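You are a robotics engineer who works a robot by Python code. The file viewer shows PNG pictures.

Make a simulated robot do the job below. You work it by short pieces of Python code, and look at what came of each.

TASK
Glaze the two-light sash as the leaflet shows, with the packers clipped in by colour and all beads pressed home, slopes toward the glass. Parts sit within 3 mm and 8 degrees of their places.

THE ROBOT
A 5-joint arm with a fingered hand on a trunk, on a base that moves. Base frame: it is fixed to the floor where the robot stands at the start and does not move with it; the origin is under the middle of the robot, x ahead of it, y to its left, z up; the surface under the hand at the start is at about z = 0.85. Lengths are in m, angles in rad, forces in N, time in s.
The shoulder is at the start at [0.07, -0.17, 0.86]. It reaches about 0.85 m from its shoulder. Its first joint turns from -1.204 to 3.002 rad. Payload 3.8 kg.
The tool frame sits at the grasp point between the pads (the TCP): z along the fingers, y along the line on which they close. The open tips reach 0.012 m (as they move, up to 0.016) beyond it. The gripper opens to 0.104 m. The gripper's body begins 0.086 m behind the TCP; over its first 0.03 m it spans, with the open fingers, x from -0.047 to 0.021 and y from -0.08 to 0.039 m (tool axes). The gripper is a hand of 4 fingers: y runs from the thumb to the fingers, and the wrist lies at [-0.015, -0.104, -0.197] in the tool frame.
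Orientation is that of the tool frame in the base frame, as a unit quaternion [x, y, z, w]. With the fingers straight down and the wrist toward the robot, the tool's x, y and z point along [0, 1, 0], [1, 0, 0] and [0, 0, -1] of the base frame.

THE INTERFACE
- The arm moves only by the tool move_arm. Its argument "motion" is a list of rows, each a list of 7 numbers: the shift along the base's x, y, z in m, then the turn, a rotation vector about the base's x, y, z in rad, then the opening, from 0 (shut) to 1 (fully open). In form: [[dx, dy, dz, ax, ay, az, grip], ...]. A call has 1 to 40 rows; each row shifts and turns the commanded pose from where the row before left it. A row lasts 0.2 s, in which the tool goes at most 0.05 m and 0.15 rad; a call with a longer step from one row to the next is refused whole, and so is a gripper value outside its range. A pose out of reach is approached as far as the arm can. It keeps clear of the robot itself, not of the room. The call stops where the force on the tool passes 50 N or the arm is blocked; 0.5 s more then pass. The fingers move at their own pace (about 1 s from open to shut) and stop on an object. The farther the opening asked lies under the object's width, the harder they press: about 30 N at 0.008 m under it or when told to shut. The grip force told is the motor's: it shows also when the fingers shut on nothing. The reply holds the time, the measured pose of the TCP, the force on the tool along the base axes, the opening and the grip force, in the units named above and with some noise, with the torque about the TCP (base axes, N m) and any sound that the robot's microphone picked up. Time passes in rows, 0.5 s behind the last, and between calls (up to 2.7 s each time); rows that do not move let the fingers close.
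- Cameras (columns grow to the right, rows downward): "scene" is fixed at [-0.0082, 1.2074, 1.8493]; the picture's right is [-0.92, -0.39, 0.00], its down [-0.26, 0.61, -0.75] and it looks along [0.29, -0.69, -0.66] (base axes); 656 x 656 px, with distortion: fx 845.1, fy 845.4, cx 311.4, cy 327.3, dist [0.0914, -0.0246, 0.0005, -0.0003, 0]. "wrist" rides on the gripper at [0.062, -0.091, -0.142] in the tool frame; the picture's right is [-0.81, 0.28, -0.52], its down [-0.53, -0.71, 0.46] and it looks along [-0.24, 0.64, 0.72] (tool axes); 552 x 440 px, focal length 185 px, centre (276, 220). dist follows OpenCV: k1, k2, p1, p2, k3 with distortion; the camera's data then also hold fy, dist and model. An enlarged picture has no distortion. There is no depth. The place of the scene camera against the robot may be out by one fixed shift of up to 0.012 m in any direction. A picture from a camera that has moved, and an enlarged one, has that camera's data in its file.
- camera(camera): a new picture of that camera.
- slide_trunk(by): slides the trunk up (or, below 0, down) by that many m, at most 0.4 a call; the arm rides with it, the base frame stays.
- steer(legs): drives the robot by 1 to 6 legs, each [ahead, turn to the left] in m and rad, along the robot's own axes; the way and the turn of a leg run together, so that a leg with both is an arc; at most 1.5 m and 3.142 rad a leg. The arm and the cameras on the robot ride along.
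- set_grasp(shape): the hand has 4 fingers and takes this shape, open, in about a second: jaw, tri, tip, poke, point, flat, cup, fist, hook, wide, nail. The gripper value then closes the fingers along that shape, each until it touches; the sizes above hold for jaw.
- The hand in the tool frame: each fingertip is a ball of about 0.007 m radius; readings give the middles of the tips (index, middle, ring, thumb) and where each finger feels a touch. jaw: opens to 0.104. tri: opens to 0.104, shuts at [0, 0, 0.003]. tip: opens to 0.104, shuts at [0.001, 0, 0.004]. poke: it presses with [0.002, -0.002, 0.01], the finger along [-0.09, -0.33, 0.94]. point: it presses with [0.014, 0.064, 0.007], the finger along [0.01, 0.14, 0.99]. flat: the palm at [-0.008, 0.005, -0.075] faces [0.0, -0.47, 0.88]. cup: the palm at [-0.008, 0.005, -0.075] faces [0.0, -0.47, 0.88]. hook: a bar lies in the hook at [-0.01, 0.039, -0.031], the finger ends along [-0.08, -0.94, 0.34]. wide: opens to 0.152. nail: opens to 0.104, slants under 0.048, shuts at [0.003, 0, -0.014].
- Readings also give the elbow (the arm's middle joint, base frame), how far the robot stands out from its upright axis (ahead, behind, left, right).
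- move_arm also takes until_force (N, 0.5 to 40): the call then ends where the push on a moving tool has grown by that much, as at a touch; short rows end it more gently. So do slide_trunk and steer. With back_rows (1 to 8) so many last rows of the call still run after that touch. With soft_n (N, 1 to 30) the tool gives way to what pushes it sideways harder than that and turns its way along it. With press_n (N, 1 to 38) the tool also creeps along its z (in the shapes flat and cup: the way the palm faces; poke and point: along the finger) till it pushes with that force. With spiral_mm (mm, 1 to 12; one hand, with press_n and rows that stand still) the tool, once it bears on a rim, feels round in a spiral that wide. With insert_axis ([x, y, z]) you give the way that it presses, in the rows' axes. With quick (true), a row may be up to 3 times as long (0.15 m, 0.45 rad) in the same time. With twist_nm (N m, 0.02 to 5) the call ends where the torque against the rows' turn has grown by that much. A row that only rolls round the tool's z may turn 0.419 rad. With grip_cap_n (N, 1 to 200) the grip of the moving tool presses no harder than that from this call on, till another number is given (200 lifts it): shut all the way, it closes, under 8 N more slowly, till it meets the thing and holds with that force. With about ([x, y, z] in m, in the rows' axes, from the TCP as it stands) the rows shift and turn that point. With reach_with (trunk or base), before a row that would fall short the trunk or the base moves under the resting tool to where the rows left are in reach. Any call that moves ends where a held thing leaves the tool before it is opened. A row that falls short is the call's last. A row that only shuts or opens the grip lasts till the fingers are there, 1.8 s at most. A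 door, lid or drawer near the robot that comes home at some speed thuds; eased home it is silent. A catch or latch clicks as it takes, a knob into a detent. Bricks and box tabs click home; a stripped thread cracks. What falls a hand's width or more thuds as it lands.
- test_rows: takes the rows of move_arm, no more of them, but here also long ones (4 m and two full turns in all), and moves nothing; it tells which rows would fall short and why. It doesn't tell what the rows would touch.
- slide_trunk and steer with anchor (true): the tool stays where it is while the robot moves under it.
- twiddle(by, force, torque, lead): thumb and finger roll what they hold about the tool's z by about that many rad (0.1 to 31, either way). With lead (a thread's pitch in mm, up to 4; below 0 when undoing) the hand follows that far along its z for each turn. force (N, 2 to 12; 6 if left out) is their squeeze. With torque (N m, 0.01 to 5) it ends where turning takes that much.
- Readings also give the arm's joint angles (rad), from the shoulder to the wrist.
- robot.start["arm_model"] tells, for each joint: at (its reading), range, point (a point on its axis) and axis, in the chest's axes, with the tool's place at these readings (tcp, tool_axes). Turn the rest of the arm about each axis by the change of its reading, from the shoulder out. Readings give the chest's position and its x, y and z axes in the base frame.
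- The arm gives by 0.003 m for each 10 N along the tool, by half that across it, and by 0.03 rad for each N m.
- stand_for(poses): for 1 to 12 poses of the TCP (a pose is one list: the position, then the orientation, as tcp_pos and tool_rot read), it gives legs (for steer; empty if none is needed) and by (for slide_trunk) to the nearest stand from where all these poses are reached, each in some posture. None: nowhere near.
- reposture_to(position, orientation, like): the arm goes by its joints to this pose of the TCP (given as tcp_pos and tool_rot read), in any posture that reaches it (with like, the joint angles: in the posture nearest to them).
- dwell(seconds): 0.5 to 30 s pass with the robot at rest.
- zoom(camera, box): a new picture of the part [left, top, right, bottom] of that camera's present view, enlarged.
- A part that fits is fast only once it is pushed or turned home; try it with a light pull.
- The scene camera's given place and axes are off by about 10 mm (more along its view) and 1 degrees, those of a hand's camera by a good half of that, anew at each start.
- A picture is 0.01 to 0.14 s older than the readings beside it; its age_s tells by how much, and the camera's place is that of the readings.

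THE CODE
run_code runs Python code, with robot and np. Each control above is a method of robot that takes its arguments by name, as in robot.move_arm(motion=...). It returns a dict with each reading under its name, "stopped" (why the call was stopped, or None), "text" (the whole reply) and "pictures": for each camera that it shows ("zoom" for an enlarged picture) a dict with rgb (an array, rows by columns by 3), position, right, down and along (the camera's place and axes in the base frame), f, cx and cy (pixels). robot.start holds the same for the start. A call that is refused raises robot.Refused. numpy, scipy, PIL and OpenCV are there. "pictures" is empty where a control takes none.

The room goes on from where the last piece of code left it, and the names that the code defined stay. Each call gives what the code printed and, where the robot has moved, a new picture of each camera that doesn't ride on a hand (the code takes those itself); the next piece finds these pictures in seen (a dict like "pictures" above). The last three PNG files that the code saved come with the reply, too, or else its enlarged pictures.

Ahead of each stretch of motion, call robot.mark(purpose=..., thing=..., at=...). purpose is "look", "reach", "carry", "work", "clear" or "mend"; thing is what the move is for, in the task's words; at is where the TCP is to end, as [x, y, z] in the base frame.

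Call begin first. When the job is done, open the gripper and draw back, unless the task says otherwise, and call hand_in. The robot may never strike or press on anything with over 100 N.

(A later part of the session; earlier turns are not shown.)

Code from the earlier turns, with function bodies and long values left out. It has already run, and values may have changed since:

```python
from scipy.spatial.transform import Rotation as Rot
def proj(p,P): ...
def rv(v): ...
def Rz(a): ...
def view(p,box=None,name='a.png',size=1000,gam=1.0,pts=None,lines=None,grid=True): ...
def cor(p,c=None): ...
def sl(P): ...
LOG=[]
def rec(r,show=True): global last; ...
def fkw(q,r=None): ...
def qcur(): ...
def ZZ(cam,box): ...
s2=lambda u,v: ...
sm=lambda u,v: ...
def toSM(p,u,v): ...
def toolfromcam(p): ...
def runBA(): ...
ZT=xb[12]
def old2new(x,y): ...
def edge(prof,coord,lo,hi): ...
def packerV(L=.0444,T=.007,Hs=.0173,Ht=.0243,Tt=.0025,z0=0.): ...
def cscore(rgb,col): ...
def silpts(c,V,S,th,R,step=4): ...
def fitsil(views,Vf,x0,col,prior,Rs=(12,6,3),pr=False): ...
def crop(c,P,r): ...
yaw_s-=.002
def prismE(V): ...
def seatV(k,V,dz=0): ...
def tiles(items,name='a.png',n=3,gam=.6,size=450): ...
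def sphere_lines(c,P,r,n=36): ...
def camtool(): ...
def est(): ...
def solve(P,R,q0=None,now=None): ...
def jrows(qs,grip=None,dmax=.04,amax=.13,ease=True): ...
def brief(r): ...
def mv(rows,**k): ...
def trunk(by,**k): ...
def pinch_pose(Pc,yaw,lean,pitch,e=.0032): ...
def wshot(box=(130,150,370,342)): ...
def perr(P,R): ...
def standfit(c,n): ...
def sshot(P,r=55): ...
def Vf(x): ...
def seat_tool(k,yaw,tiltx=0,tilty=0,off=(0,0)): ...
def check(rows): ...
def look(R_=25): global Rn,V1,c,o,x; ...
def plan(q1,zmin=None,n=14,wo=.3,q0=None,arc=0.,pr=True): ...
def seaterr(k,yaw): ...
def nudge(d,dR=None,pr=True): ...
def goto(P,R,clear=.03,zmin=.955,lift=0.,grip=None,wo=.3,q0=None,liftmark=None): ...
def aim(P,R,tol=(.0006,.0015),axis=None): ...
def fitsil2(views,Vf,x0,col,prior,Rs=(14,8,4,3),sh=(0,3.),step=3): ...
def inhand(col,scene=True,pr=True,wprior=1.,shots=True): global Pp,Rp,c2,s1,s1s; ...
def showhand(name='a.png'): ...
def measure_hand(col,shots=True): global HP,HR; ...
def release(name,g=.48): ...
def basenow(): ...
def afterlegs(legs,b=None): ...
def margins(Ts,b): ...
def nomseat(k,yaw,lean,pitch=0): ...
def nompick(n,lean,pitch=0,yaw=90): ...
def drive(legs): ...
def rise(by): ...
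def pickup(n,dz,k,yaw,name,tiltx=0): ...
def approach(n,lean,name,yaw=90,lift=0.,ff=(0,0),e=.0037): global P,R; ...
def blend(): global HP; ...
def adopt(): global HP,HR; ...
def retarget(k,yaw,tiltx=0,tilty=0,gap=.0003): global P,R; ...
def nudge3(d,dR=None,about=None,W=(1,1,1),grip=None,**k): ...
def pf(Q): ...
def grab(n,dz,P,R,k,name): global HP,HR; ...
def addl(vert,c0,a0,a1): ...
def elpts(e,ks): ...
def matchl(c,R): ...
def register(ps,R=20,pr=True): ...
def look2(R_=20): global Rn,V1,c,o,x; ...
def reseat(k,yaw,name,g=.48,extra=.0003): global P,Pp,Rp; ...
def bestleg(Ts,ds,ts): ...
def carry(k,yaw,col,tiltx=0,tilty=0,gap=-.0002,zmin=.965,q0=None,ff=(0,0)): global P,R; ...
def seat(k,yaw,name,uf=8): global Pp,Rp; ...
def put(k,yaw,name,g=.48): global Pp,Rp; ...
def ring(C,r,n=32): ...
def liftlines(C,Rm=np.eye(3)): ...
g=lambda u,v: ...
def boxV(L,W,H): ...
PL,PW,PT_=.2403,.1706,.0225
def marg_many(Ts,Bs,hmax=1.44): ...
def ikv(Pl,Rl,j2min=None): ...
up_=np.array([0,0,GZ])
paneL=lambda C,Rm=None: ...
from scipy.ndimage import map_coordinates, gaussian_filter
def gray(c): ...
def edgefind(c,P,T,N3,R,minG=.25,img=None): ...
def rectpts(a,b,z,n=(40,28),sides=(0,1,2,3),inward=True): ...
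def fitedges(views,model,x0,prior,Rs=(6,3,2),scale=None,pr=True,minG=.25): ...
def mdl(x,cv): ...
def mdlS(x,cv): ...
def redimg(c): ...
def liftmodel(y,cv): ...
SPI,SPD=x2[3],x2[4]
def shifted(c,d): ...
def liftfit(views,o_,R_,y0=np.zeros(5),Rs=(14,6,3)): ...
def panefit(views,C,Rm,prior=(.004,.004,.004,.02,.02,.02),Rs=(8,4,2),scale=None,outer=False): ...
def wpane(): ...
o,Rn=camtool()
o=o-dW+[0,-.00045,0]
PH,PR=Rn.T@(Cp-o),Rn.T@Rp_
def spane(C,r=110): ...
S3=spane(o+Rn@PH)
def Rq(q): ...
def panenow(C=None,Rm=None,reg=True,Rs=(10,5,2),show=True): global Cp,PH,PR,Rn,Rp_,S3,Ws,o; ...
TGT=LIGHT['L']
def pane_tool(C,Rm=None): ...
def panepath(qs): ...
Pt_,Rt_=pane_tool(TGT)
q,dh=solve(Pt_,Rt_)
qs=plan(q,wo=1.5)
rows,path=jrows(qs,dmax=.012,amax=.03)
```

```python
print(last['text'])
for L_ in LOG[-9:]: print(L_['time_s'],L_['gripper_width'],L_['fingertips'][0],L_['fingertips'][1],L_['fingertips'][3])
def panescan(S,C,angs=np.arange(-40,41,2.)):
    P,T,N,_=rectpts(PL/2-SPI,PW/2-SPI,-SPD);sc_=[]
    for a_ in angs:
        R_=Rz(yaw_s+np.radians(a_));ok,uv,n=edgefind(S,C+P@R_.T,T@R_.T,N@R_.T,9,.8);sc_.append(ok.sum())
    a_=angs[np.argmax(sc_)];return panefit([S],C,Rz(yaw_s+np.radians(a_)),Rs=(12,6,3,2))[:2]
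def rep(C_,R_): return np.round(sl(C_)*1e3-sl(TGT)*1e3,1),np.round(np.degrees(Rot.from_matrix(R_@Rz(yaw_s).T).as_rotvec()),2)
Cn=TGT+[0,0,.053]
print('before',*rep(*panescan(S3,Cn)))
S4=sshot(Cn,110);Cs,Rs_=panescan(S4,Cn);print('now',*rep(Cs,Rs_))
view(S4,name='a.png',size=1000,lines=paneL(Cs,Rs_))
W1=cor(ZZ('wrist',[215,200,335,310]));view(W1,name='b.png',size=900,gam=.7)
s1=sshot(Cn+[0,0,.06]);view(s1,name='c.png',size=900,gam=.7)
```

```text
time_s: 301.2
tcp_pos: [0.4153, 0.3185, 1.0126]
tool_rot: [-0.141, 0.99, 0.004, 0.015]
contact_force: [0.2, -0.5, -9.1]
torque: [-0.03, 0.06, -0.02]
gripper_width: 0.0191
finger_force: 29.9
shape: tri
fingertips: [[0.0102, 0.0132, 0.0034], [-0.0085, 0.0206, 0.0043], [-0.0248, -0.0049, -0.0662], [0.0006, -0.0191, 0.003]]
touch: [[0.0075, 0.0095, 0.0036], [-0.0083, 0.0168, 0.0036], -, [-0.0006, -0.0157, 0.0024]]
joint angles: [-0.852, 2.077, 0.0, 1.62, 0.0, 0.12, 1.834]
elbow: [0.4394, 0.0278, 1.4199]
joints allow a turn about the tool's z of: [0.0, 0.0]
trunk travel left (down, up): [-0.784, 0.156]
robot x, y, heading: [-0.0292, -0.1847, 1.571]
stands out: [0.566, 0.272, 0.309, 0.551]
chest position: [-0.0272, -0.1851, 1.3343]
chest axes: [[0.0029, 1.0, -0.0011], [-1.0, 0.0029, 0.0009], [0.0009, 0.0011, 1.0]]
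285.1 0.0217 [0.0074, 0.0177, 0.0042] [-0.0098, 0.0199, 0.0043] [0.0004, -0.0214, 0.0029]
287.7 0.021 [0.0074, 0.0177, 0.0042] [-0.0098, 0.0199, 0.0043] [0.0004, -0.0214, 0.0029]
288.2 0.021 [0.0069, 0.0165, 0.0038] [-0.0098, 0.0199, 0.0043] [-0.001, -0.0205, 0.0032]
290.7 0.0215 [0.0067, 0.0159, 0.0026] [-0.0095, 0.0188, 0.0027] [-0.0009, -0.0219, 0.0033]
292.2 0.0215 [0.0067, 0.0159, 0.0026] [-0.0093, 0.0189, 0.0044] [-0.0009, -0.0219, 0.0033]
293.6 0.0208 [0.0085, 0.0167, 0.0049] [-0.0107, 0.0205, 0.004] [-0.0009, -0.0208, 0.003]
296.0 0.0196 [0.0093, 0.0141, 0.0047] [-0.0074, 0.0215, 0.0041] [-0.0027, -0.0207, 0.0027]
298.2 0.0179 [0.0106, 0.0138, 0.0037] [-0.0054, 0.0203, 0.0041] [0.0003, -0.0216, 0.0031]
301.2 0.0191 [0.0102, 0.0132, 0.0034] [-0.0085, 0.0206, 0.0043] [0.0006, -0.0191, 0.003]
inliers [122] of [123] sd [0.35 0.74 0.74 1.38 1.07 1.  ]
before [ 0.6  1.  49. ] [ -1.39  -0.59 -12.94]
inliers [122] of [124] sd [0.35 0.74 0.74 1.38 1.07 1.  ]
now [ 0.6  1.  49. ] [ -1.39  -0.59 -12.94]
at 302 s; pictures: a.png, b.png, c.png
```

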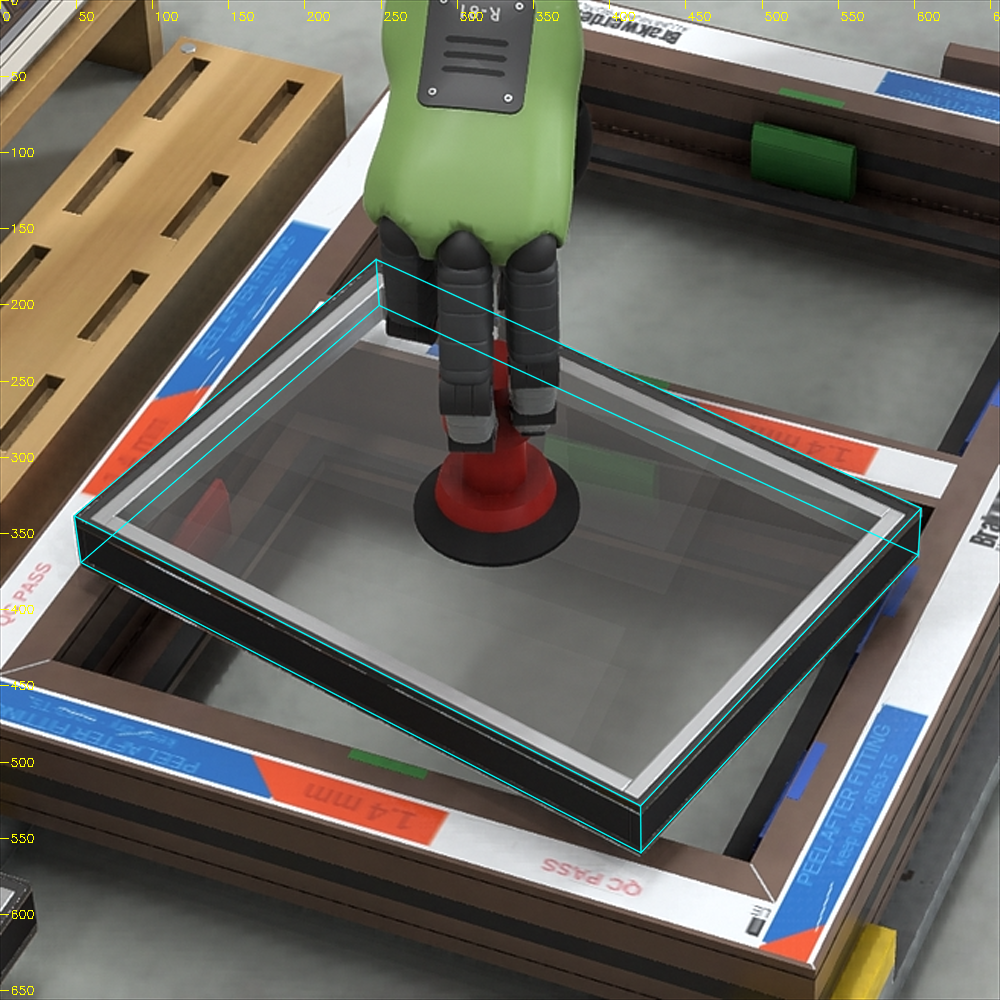

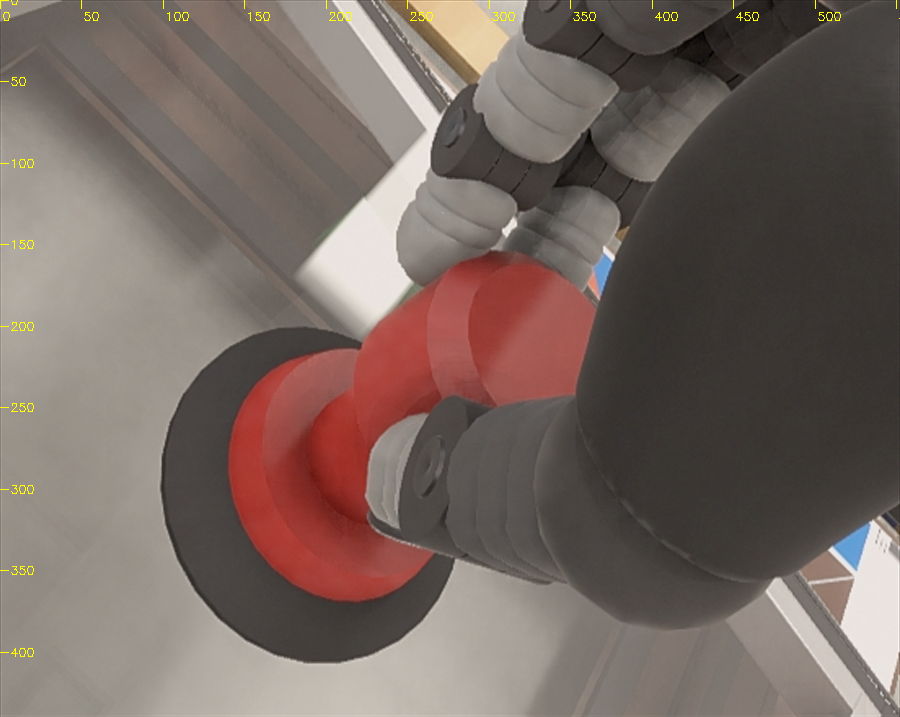

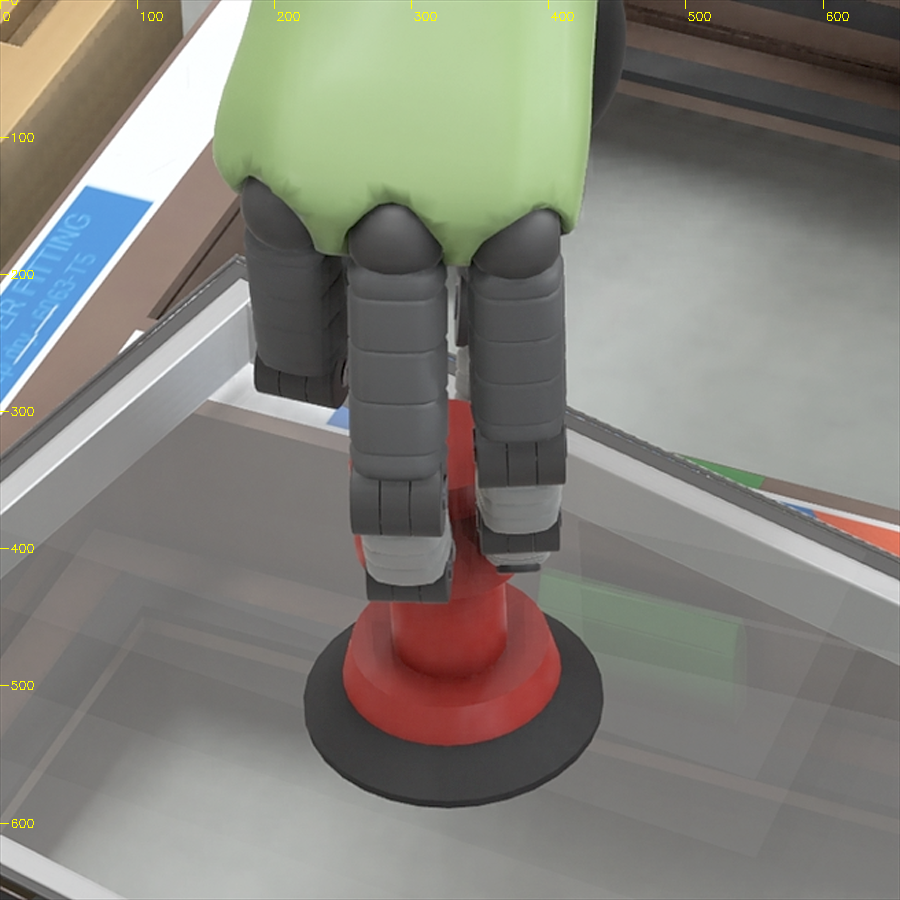

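```python
def panequick(C,angs=np.arange(-30,31,2.)):
    global PH,PR,o,Rn,S4,Cs,Rs_
    S4=sshot(C,110);o,Rn=est();Cs,Rs_=panescan(S4,C,angs);PH,PR=Rn.T@(Cs-o),Rn.T@Rs_;print('pane',*rep(Cs,Rs_));return Cs,Rs_
panequick(Cs)
dyaw=-Rot.from_matrix(Rs_@Rz(yaw_s).T).as_rotvec()[2]
Rg=Rz(dyaw)@Rn;q,dh=solve(TGT-Rg@PH,Rg,q0=qcur());qs=plan(q,wo=1.5);print(panepath(qs),dh)
assert panepath(qs).min()>ZT+.004
rows,path=jrows(qs,dmax=.012,amax=.035);check(rows);print(len(rows));mv(rows)
o,Rn=est();panequick(o+Rn@PH)
r=rec(robot.dwell(seconds=.5),False);brief(r);panequick(Cs)
view(S4,name='a.png',size=1000,lines=paneL(Cs,Rs_));print(last['fingertips'])
```

```text
inliers [122] of [123] sd [0.35 0.74 0.74 1.39 1.06 1.  ]
pane [ 0.6  0.9 48.9] [ -1.4   -0.6  -12.94]
plan: turn-off 0.0 deg, max tilt 1.8, zmin 1.015, step max 0.02 mean 0.02, side 0.000
[0.9265 0.9278 0.9291 0.9304 0.9317 0.9331 0.9344 0.9358 0.9372 0.9386 0.94   0.9414 0.9428 0.9443] -0.06801674695278279
9
t 303.9 tcp [0.4179, 0.3157, 1.0319] F [-0.5, 0.9, -10.4] w 0.0191 ff 30.4 chest 1.3343 {'touch': [[0.0067, 0.0106, 0.0029], [-0.0084, 0.0165, 0.0039], None, [-0.0007, -0.0156, 0.0031]]}
inliers [125] of [126] sd [0.28 0.6  0.59 0.96 1.24 1.04]
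pane [ 0.6  0.2 67.4] [-1.28 -0.72  0.06]
t 304.8 tcp [0.4177, 0.3156, 1.0321] F [0.3, 0.3, -10.2] w 0.0193 ff 30.1 chest 1.3343 {'mean force': [0.33, -0.13, -9.53], 'touch': [[0.0054, 0.011, 0.0032], [-0.0113, 0.0169, 0.0034], None, [-0.001, -0.0161, 0.0032]]}
inliers [124] of [125] sd [0.3  0.63 0.62 1.01 1.21 1.02]
pane [ 2.   1.  67.8] [-0.66 -1.43 -3.28]
[[0.0093, 0.0129, 0.003], [-0.0119, 0.0205, 0.0043], [-0.0248, -0.0049, -0.0662], [0.0006, -0.0191, 0.003]]
at 305 s; pictures: scene, a.png
```

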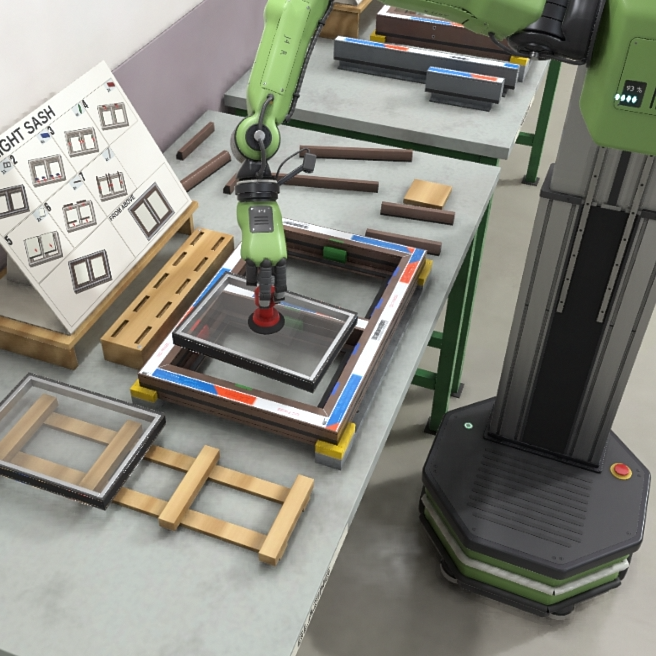

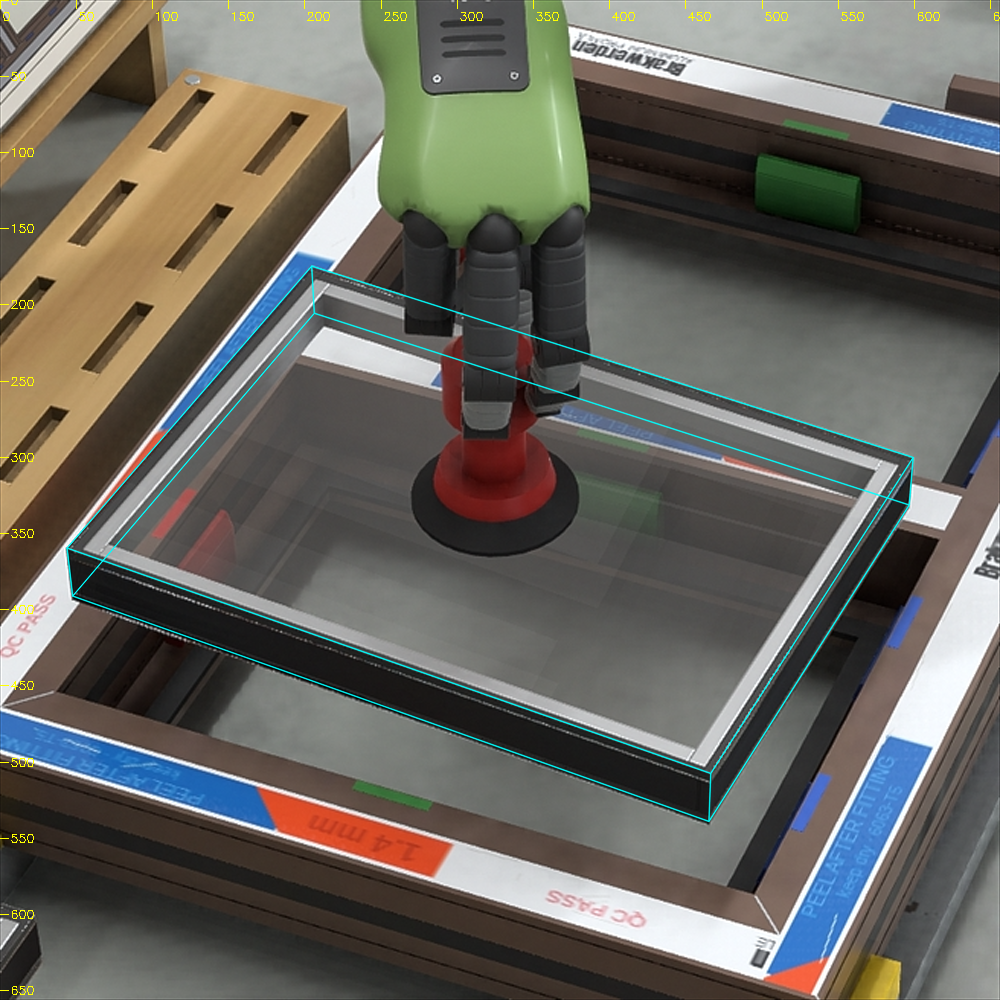

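```python
def yawerr(): return np.degrees(Rot.from_matrix(Rs_@Rz(yaw_s).T).as_rotvec()[2])
def reaim(ty=1.8,txy=.002):
    d=TGT-Cs
    if abs(yawerr())>ty or np.abs(d[:2]).max()>txy:
        Rg=Rz(-np.radians(yawerr()))@Rn;q,dh=solve(TGT-Rg@PH,Rg,q0=qcur());rows,path=jrows([q],dmax=.012,amax=.035);mv(rows)
        o_,R_=est();panequick(o_+R_@PH,np.arange(-12,13,2.));return True
    return False
panequick(Cs)
trunk(TGT[2]+.045-Cs[2]);o,Rn=est();panequick(o+Rn@PH,np.arange(-16,17,2.))
if yawerr()<3.5: reaim()
if abs(yawerr())<3.5 and np.abs((TGT-Cs)[:2]).max()<.004:
    r=trunk(TGT[2]-.006-Cs[2],until_force=4);o,Rn=est();panequick(o+Rn@PH,np.arange(-12,13,2.))
view(S4,name='a.png',size=1000,lines=paneL(Cs,Rs_));print(last['fingertips'])
```

```text
inliers [124] of [126] sd [0.3  0.63 0.62 1.   1.21 1.02]
pane [ 2.1  1.1 67.8] [-0.66 -1.43 -3.28]
t 305.8 tcp [0.4165, 0.3162, 1.0092] F [1.0, -0.1, -10.1] w 0.0193 ff 30.0 chest 1.3112 {'touch': [[0.0058, 0.0112, 0.0032], [-0.0117, 0.0165, 0.0039], None, [-0.0012, -0.0161, 0.0029]]}
inliers [125] of [126] sd [0.3  0.63 0.63 1.05 1.24 1.03]
pane [ 1.9  1.1 45. ] [-0.64 -1.3  -3.01]
t 306.9 tcp [0.4152, 0.3138, 1.0135] F [0.3, 0.7, -9.2] w 0.0193 ff 29.8 chest 1.3127 {'touch': [[0.0044, 0.0107, 0.003], [-0.0116, 0.0169, 0.0039], None, [-0.0016, -0.0162, 0.0038]]}
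inliers [123] of [124] sd [0.26 0.57 0.57 0.94 1.3  1.06]
pane [ 0.3 -0.4 48.4] [-0.67 -1.39  2.18]
t 309.0 tcp [0.4153, 0.3132, 1.0042] F [-0.1, -0.2, -7.9] w 0.0191 ff 30.4 chest 1.3038 {'stopped': 'the force on the tool changed by as much as was asked; the commanded pose is now the measured one', 'touch': [[0.0047, 0.01, 0.0027], [-0.0122, 0.0165, 0.0035], None, [-0.0055, -0.0162, 0.0033]]}
inliers [124] of [127] sd [0.24 0.53 0.53 0.89 1.35 1.07]
pane [ 1.4 -1.2 38.7] [-0.89 -0.69  6.62]
[[0.0064, 0.0124, 0.0028], [-0.012, 0.0209, 0.0041], [-0.0248, -0.0049, -0.0662], [-0.0044, -0.0202, 0.0028]]
at 309 s; pictures: scene, a.png
```

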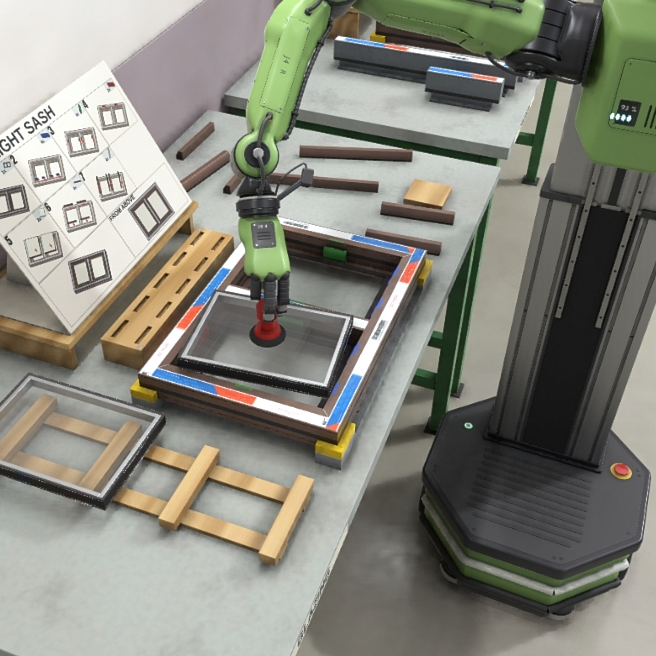

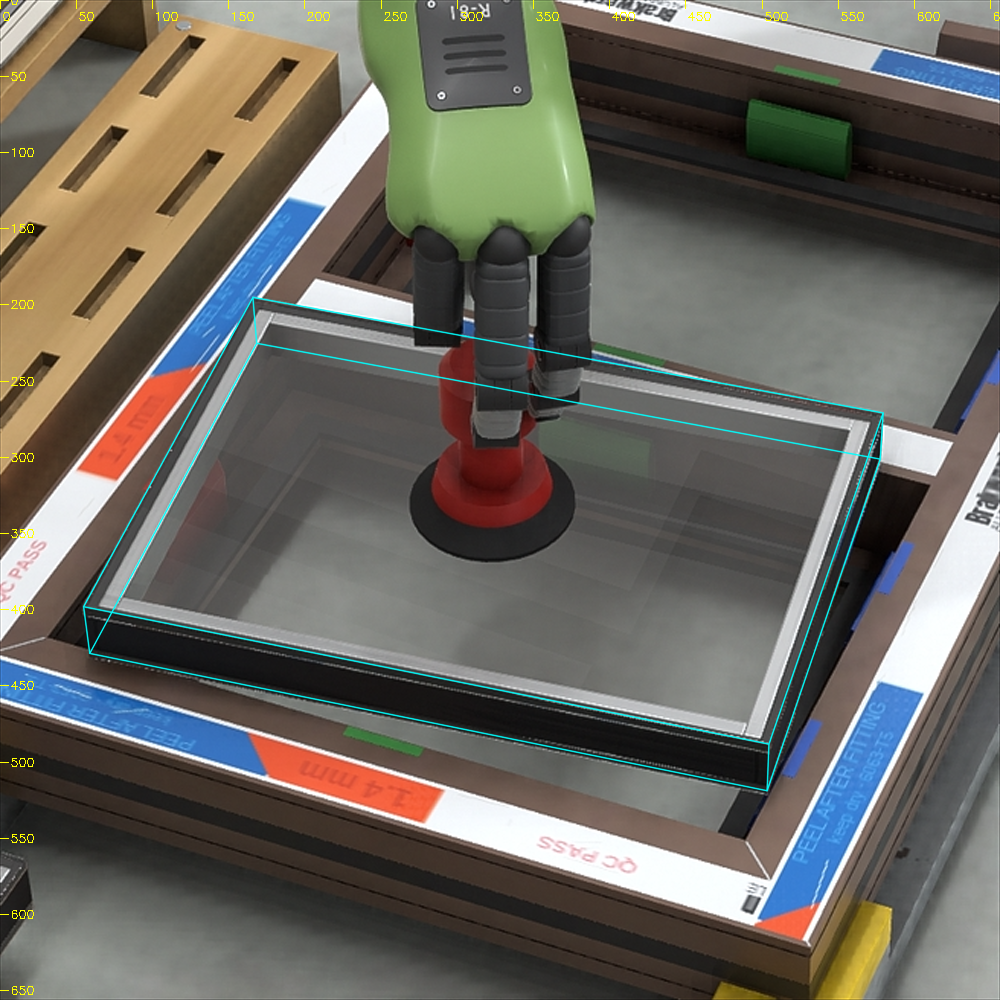

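```python
robot.mark(purpose='mend',thing='first pane: square it into the left light',at=[float(v) for v in TGT+up_])
trunk(.005);o,Rn=est();panequick(o+Rn@PH,np.arange(-16,17,2.))
reaim()
if abs(yawerr())<4 and np.abs((TGT-Cs)[:2]).max()<.004:
    robot.mark(purpose='carry',thing='first pane',at=[float(v) for v in TGT+up_])
    r=trunk(TGT[2]-.006-Cs[2],until_force=5);o,Rn=est();panequick(o+Rn@PH,np.arange(-12,13,2.))
view(S4,name='a.png',size=1000,lines=paneL(Cs,Rs_));print(last['fingertips'])
```

```text
t 310.1 tcp [0.4139, 0.3136, 1.0085] F [-1.2, -0.5, -9.8] w 0.0185 ff 30.1 chest 1.3103 {'touch': [[0.0043, 0.0102, 0.003], [-0.0114, 0.0165, 0.0039], None, [-0.004, -0.0156, 0.0033]]}
inliers [127] of [128] sd [0.24 0.53 0.52 0.88 1.34 1.07]
pane [ 1.8 -1.  44.3] [-0.62 -1.73  5.6 ]
t 312.0 tcp [0.4138, 0.3142, 1.0004] F [0.2, -0.3, -8.9] w 0.0196 ff 29.8 chest 1.3103 {'touch': [[0.0047, 0.0099, 0.0033], [-0.0117, 0.0172, 0.0038], None, [-0.0044, -0.0152, 0.0035]]}
inliers [124] of [126] sd [0.3  0.64 0.64 1.01 1.26 1.03]
pane [-0.9 -0.2 36.6] [-0.54 -0.27 -2.27]
t 314.3 tcp [0.4134, 0.3141, 0.9837] F [0.0, 1.2, -8.6] w 0.0196 ff 29.9 chest 1.2921 {'stopped': 'the force on the tool changed by as much as was asked; the commanded pose is now the measured one', 'touch': [[0.004, 0.01, 0.0031], [-0.0119, 0.0173, 0.0038], None, [-0.0047, -0.0152, 0.0033]]}
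inliers [121] of [124] sd [0.43 0.89 0.91 1.24 1.48 1.29]
pane [-6.5 14.  33.6] [-0.6   1.9  -1.26]
[[0.0069, 0.0117, 0.0027], [-0.0117, 0.0202, 0.0039], [-0.0248, -0.0049, -0.0662], [-0.0028, -0.0204, 0.0029]]
at 314 s; pictures: scene, a.png
```

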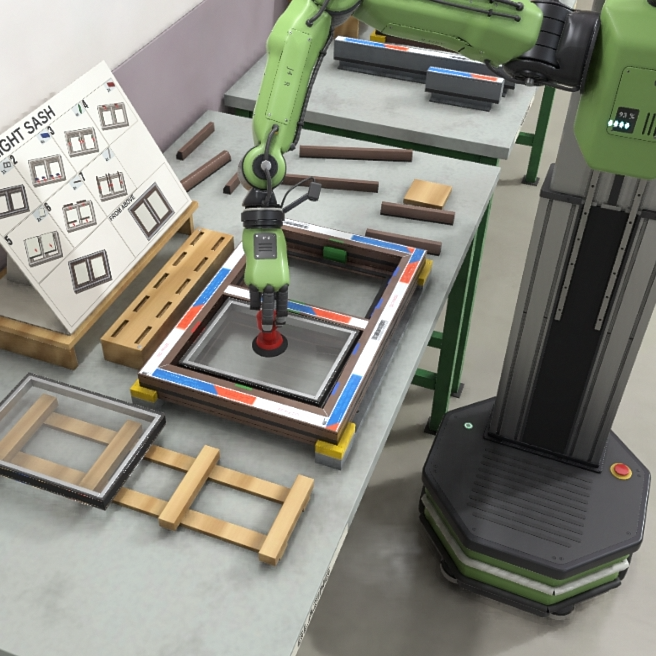

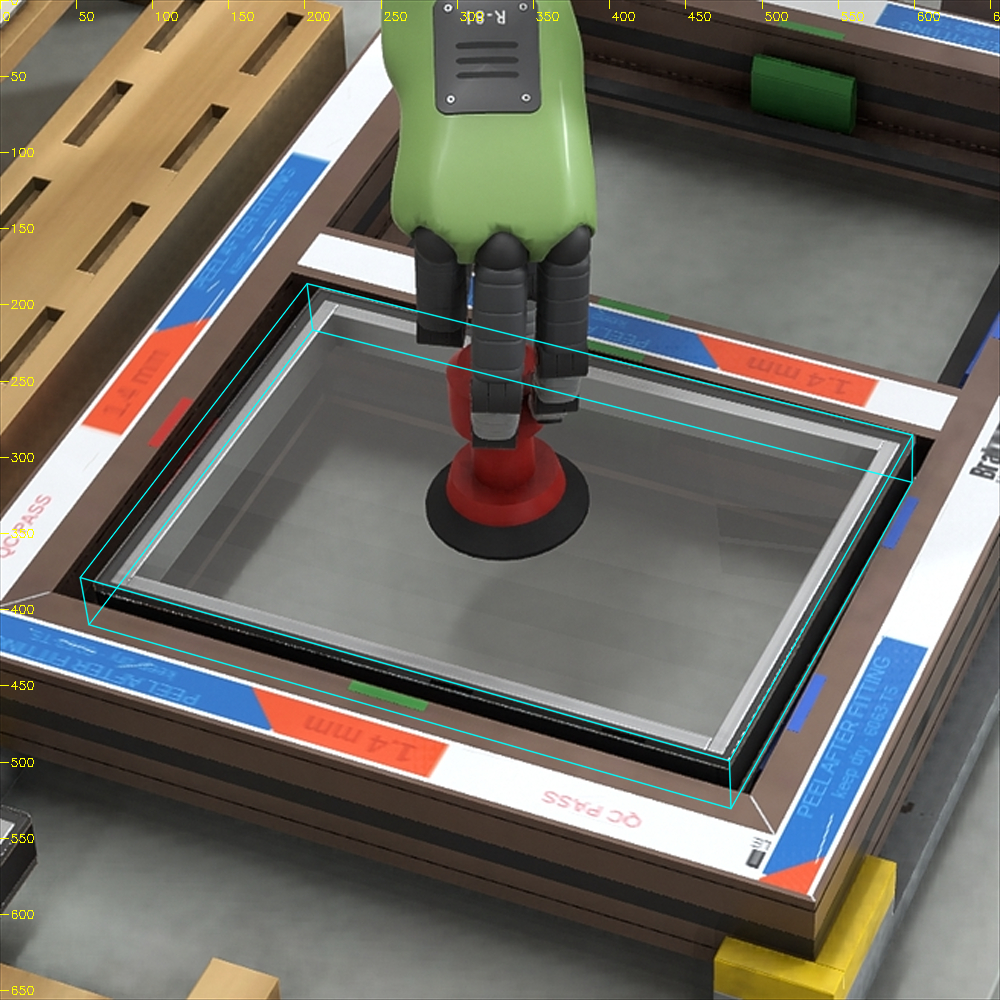

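```python
look2();Ws=wpane();Cg=TGT+[-.001,0,.020]
Cw,Rw,O=panefit(Ws,Cg,Rz(yaw_s-.02),Rs=(12,6,3,2));print(*rep(Cw,Rw))
Cs,Rs_,O=panefit([S4],Cw,Rw,Rs=(4,2),prior=(.001,.001,.001,.02,.02,.02));print(*rep(Cs,Rs_))
view(Ws[0],name='b.png',size=1000,lines=paneL(Cw,Rw),gam=.7);view(Ws[1],name='c.png',size=1000,lines=paneL(Cw,Rw),gam=.7)
print(last['text'])
```

```text
reg pts 37 lines 158 rms 0.27 off mm [-1.0857  0.2636 -0.1969] mrad [0.5936 1.1748 0.9227]
inliers [45, 50] of [65, 55] sd [0.26 0.05 0.12 1.99 3.37 0.76]
[-2.4 -1.  22.7] [-1.55  0.82 -2.04]
inliers [74] of [97] sd [0.26 0.61 0.58 1.77 1.48 1.19]
[-2.   0.2 22.5] [-1.41  0.41 -1.81]
time_s: 314.3
tcp_pos: [0.4134, 0.3141, 0.9837]
tool_rot: [-0.231, 0.973, 0.009, 0.014]
contact_force: [0.0, 1.2, -8.6]
torque: [0.01, 0.17, -0.03]
gripper_width: 0.0196
finger_force: 29.9
shape: tri
fingertips: [[0.0069, 0.0117, 0.0027], [-0.0117, 0.0202, 0.0039], [-0.0248, -0.0049, -0.0662], [-0.0028, -0.0204, 0.0029]]
touch: [[0.004, 0.01, 0.0031], [-0.0119, 0.0173, 0.0038], -, [-0.0047, -0.0152, 0.0033]]
joint angles: [-0.819, 2.058, 0.0, 1.573, 0.0, 0.288, 1.677]
elbow: [0.4416, 0.0209, 1.3821]
trunk travel left (down, up): [-0.741, 0.199]
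robot x, y, heading: [-0.0292, -0.1846, 1.571]
stands out: [0.563, 0.272, 0.309, 0.559]
chest position: [-0.0278, -0.1854, 1.2921]
chest axes: [[0.0028, 1.0, -0.001], [-1.0, 0.0029, 0.001], [0.001, 0.001, 1.0]]
stopped: the force on the tool changed by as much as was asked; the commanded pose is now the measured one
at 314 s; pictures: b.png, c.png
```

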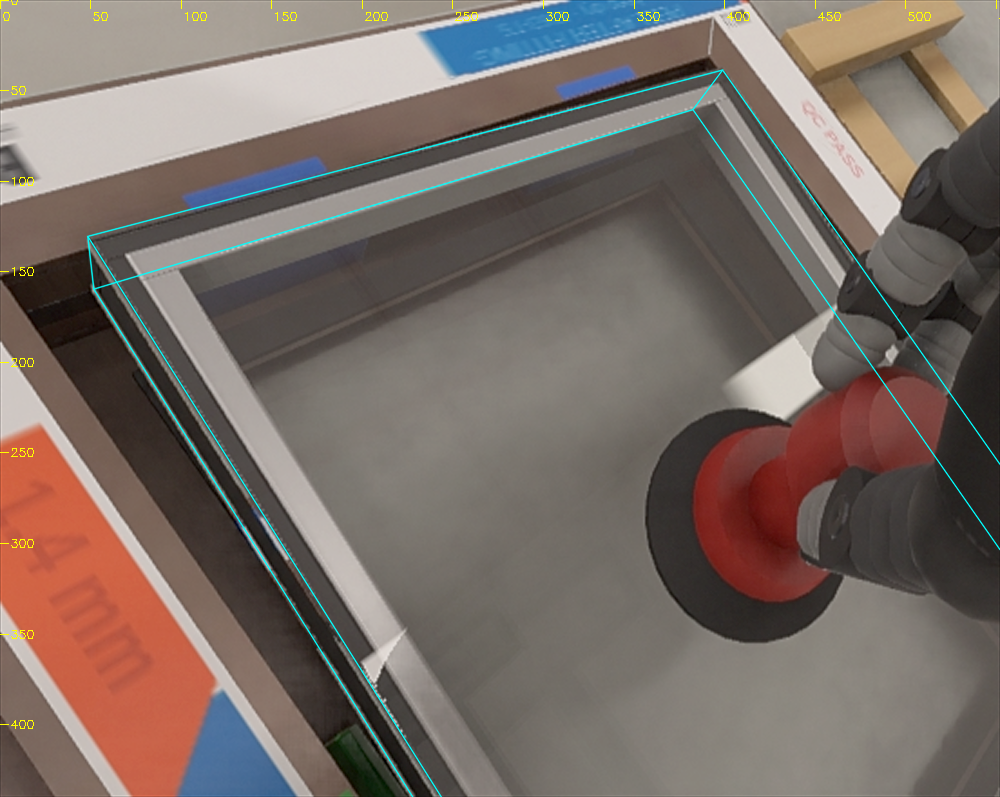

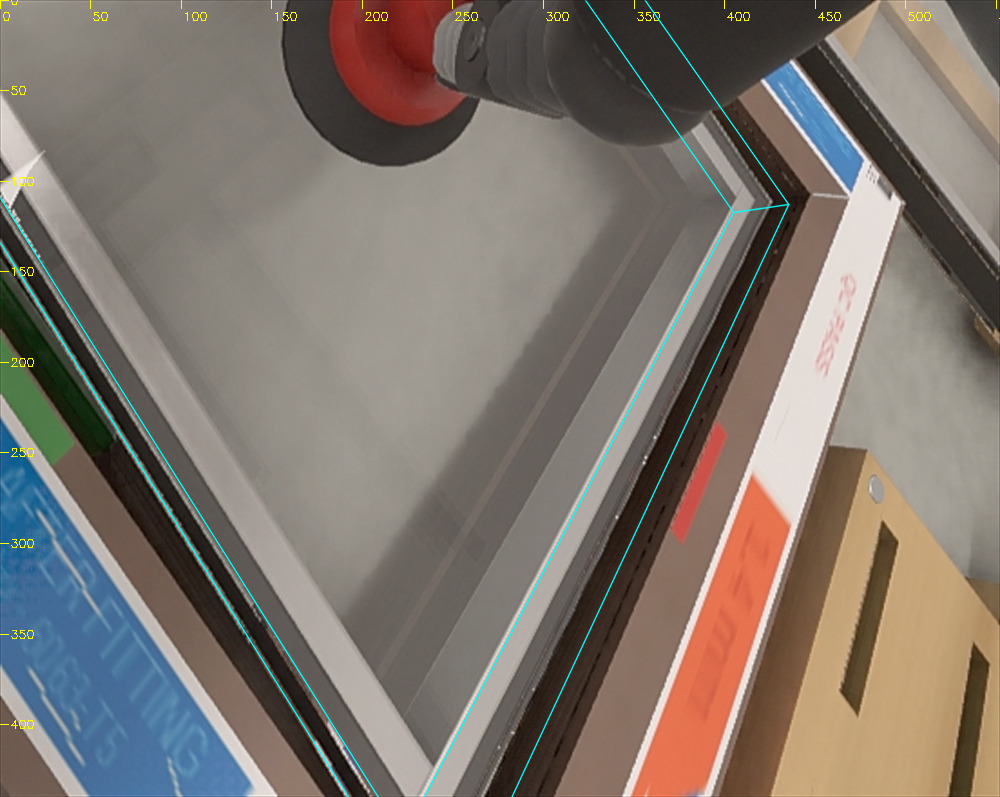

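```python
import io,contextlib
def panescore(views,C,R_):
    P,T,N,_=rectpts(PL/2-SPI,PW/2-SPI,-SPD);t=0
    for cv in views:
        G=gray(cv);a=proj(cv,C+(P+N*.0012)@R_.T)-.5;b_=proj(cv,C+(P-N*.0012)@R_.T)-.5
        d=map_coordinates(G,[a[:,1],a[:,0]],order=1,cval=np.nan)-map_coordinates(G,[b_[:,1],b_[:,0]],order=1,cval=np.nan);t+=np.nansum(np.clip(d,0,5))
    return t
def panemulti(views,C,R_,n=14,sd=(.002,.002,.002,.02,.02,.02)):
    rng=np.random.default_rng(0);out=[]
    for i in range(n):
        e_=rng.normal(size=6)*sd*(i>0)
        with contextlib.redirect_stdout(io.StringIO()): C1,R1,O=panefit(views,C+e_[:3],rv(e_[3:])@R_,Rs=(8,4,2))
        out.append((panescore(views,C1,R1),C1,R1))
    out.sort(key=lambda t:-t[0]);print([int(t[0]) for t in out]);return out[0][1:]
Cw,Rw=panemulti(Ws,TGT+[-.003,0,.020],rv([0,.025,0])@Rz(yaw_s-.025));print(*rep(Cw,Rw))
Cp,Rp_=panemulti(Ws+[S4],Cw,Rw,n=6,sd=(.001,.001,.001,.01,.01,.01));print(*rep(Cp,Rp_))
view(Ws[0],name='b.png',size=1000,lines=paneL(Cw,Rw),gam=.7);view(Ws[1],name='c.png',size=1000,lines=paneL(Cw,Rw),gam=.7)
print(np.round((np.array([sl(p_) for p_ in Cw+boxV(PL,PW,PT_)@Rw.T])-np.array([sl(p_) for p_ in TGT+boxV(PL,PW,PT_)@Rz(yaw_s).T]))[[0,1,4,5]]*1e3,1))
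```

```text
[507, 507, 472, 472, 472, 471, 471, 469, 468, 468, 461, 418, 414, 274]
[-2.5 -0.3 18.9] [-1.18  2.68 -1.74]
[1042, 1042, 1042, 1042, 1042, 1042]
[-2.4 -0.3 18.9] [-1.36  2.72 -1.76]
[[-6.   3.  26.3]
 [-6.3 -4.4 15.1]
 [-0.9  2.9 22.8]
 [-1.2 -4.5 11.5]]
at 314 s; pictures: b.png, c.png
```

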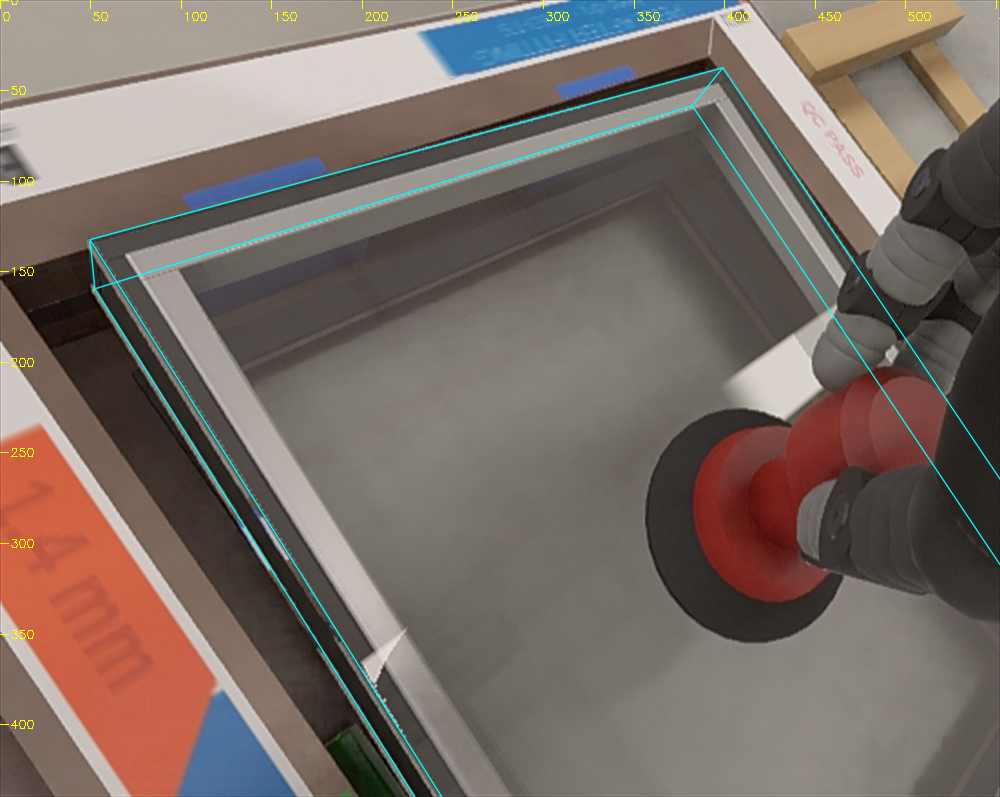

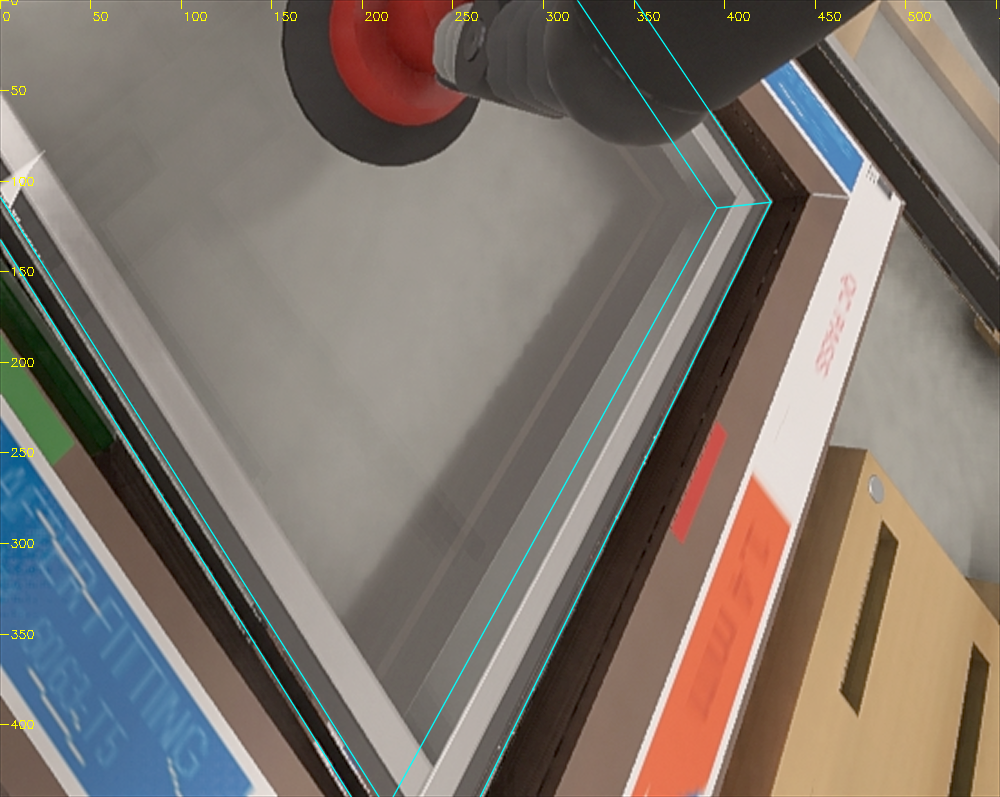

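```python
PH,PR=Rn.T@(Cw-o),Rn.T@Rw
dz=nudge([.0035,.0003],Rz(np.radians(1.8)));print(dz)
o,Rn=est();Ws=wpane();Cw,Rw=panemulti(Ws,o+Rn@PH,Rz(yaw_s),n=8);print(*rep(Cw,Rw));PH,PR=Rn.T@(Cw-o),Rn.T@Rw
def corners(C,R_): print(np.round((np.array([sl(p_) for p_ in C+boxV(PL,PW,PT_)@R_.T])-np.array([sl(p_) for p_ in TGT+boxV(PL,PW,PT_)@Rz(yaw_s).T]))[[0,1,4,5]]*1e3,1).tolist())
corners(Cw,Rw)
r=trunk(TGT[2]-.006-Cw[2],until_force=6)
look2();Ws=wpane();Cw,Rw=panemulti(Ws,o+Rn@PH,Rz(yaw_s),n=8);print(*rep(Cw,Rw));corners(Cw,Rw);print(last['torque'])
view(Ws[0],name='b.png',size=1000,lines=paneL(Cw,Rw),gam=.7);view(Ws[1],name='c.png',size=1000,lines=paneL(Cw,Rw),gam=.7)
```

```text
t 315.0 tcp [0.4157, 0.3137, 0.9878] F [-0.2, -0.1, -9.3] w 0.019 ff 30.0 chest 1.2919 {'touch': [[0.004, 0.0096, 0.0024], [-0.0109, 0.0171, 0.0038], None, [-0.0036, -0.0162, 0.0028]]}
0.0038495852918243294
[519, 519, 519, 519, 519, 519, 383, 382]
[ 2.2  1.5 23.4] [-0.27  0.06 -0.29]
[[1.8, 2.0, 23.9], [1.8, 0.8, 23.7], [2.6, 2.0, 23.1], [2.6, 0.8, 22.9]]
t 316.8 tcp [0.4163, 0.3135, 0.9759] F [0.6, 0.7, -9.4] w 0.0192 ff 29.9 chest 1.2845 {'stopped': 'the force on the tool changed by as much as was asked; the commanded pose is now the measured one', 'touch': [[0.0042, 0.0088, 0.0034], [-0.0106, 0.0168, 0.0036], None, [-0.0019, -0.0166, 0.0028]]}
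reg pts 38 lines 160 rms 0.35 off mm [-0.9555 -0.4883  0.9259] mrad [ 1.3187 -1.7439  0.1835]
[521, 521, 521, 521, 521, 440, 370, 353]
[ 0.3 -1.2 12.8] [ 0.62 -0.72 -0.02]
[[0.6, -0.9, 10.3], [0.6, -1.0, 13.4], [0.7, -0.9, 12.1], [0.6, -1.0, 15.2]]
[0.0, 0.12, 0.0]
at 317 s; pictures: scene, b.png, c.png
```

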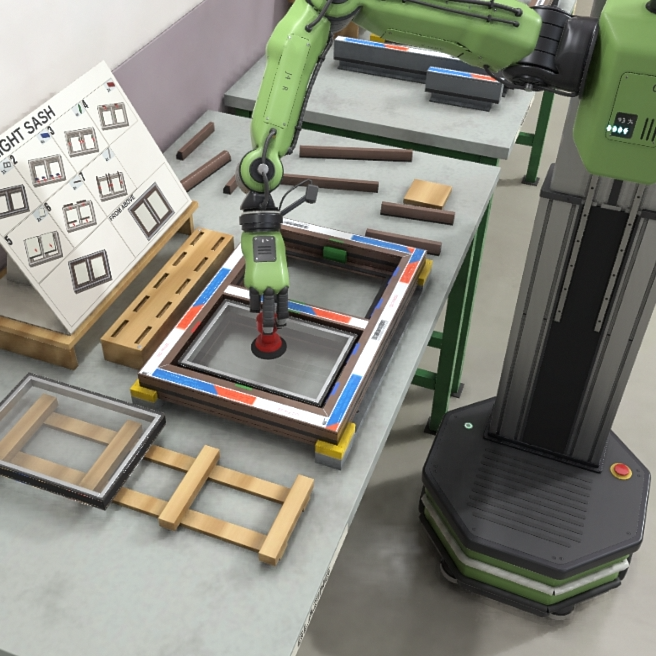

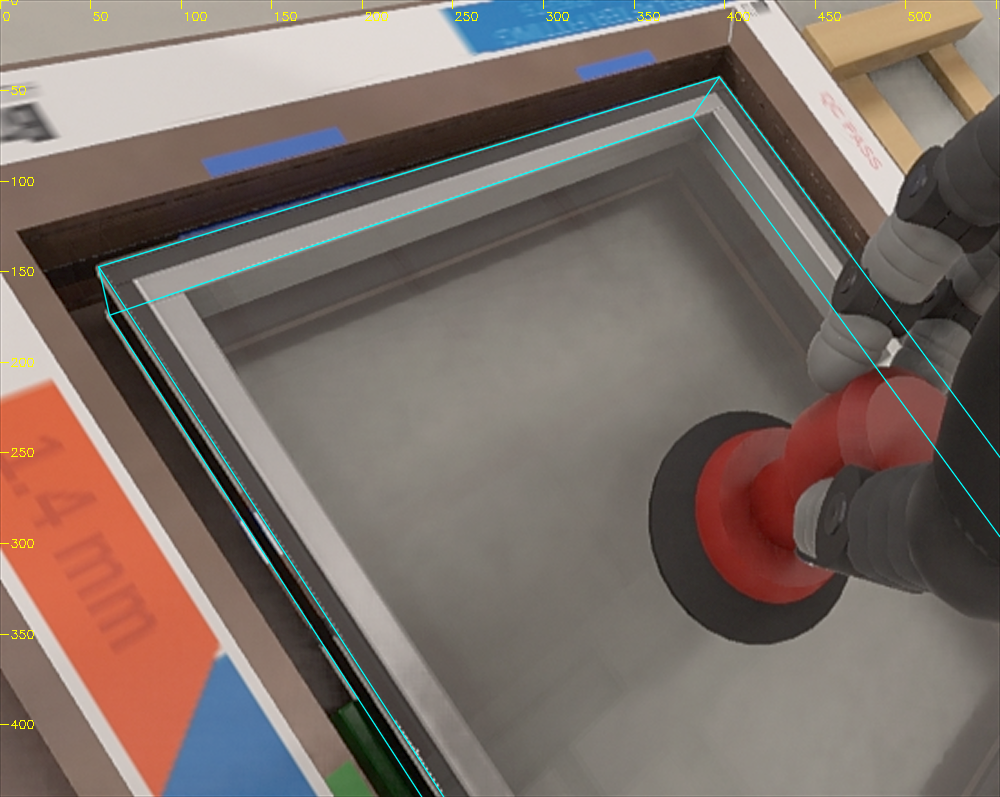

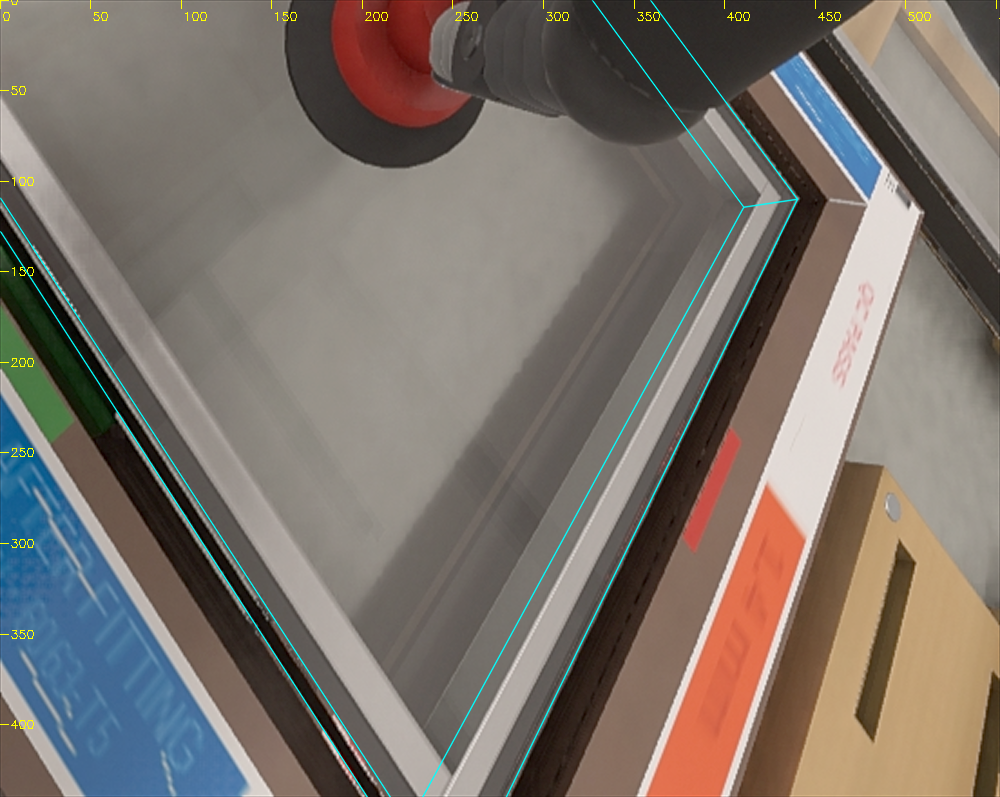

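```python
PH,PR=Rn.T@(Cw-o),Rn.T@Rw
r=trunk(-.022,until_force=14)
look2();Ws=wpane();Cw,Rw=panemulti(Ws,o+Rn@PH,Rz(yaw_s),n=8);print(*rep(Cw,Rw));corners(Cw,Rw);print(last['text'])
S4=sshot(TGT,110);view(S4,name='a.png',size=1000)
view(Ws[0],name='b.png',size=1000,lines=paneL(Cw,Rw),gam=.7);view(Ws[1],name='c.png',size=1000,lines=paneL(Cw,Rw),gam=.7)
```

```text
t 319.0 tcp [0.4149, 0.3146, 0.9661] F [-0.5, 0.7, -6.5] w 0.0196 ff 29.6 chest 1.2716 {'stopped': 'the force on the tool changed by as much as was asked; the commanded pose is now the measured one', 'touch': [[0.0042, 0.0091, 0.0015], [-0.0102, 0.0168, 0.0028], None, [-0.0039, -0.0158, 0.0025]]}
reg pts 38 lines 156 rms 0.33 off mm [-1.66    0.0385  0.4718] mrad [1.7659 1.7576 1.8242]
[455, 455, 455, 455, 455, 455, 455, 340]
[ 0.5 -0.4  1.8] [0.23 0.05 0.28]
[[0.8, -0.9, 1.6], [0.8, 0.3, 1.4], [0.0, -0.9, 2.3], [0.0, 0.3, 2.1]]
time_s: 319.0
tcp_pos: [0.4149, 0.3146, 0.9661]
tool_rot: [-0.245, 0.969, 0.009, 0.012]
contact_force: [-0.5, 0.7, -6.5]
torque: [-0.02, 0.05, -0.03]
gripper_width: 0.0196
finger_force: 29.6
shape: tri
fingertips: [[0.008, 0.0105, 0.0014], [-0.0114, 0.0203, 0.0036], [-0.0248, -0.0049, -0.0662], [-0.001, -0.0195, 0.0027]]
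touch: [[0.0042, 0.0091, 0.0015], [-0.0102, 0.0168, 0.0028], -, [-0.0039, -0.0158, 0.0025]]
joint angles: [-0.815, 2.056, 0.0, 1.553, 0.0, 0.326, 1.655]
elbow: [0.4411, 0.0178, 1.36]
trunk travel left (down, up): [-0.72, 0.22]
robot x, y, heading: [-0.0292, -0.1846, 1.571]
stands out: [0.562, 0.272, 0.309, 0.561]
chest position: [-0.0271, -0.1864, 1.2716]
chest axes: [[0.0027, 1.0, -0.0007], [-1.0, 0.0027, 0.0006], [0.0006, 0.0007, 1.0]]
stopped: the force on the tool changed by as much as was asked; the commanded pose is now the measured one
at 319 s; pictures: scene, a.png, b.png, c.png
```

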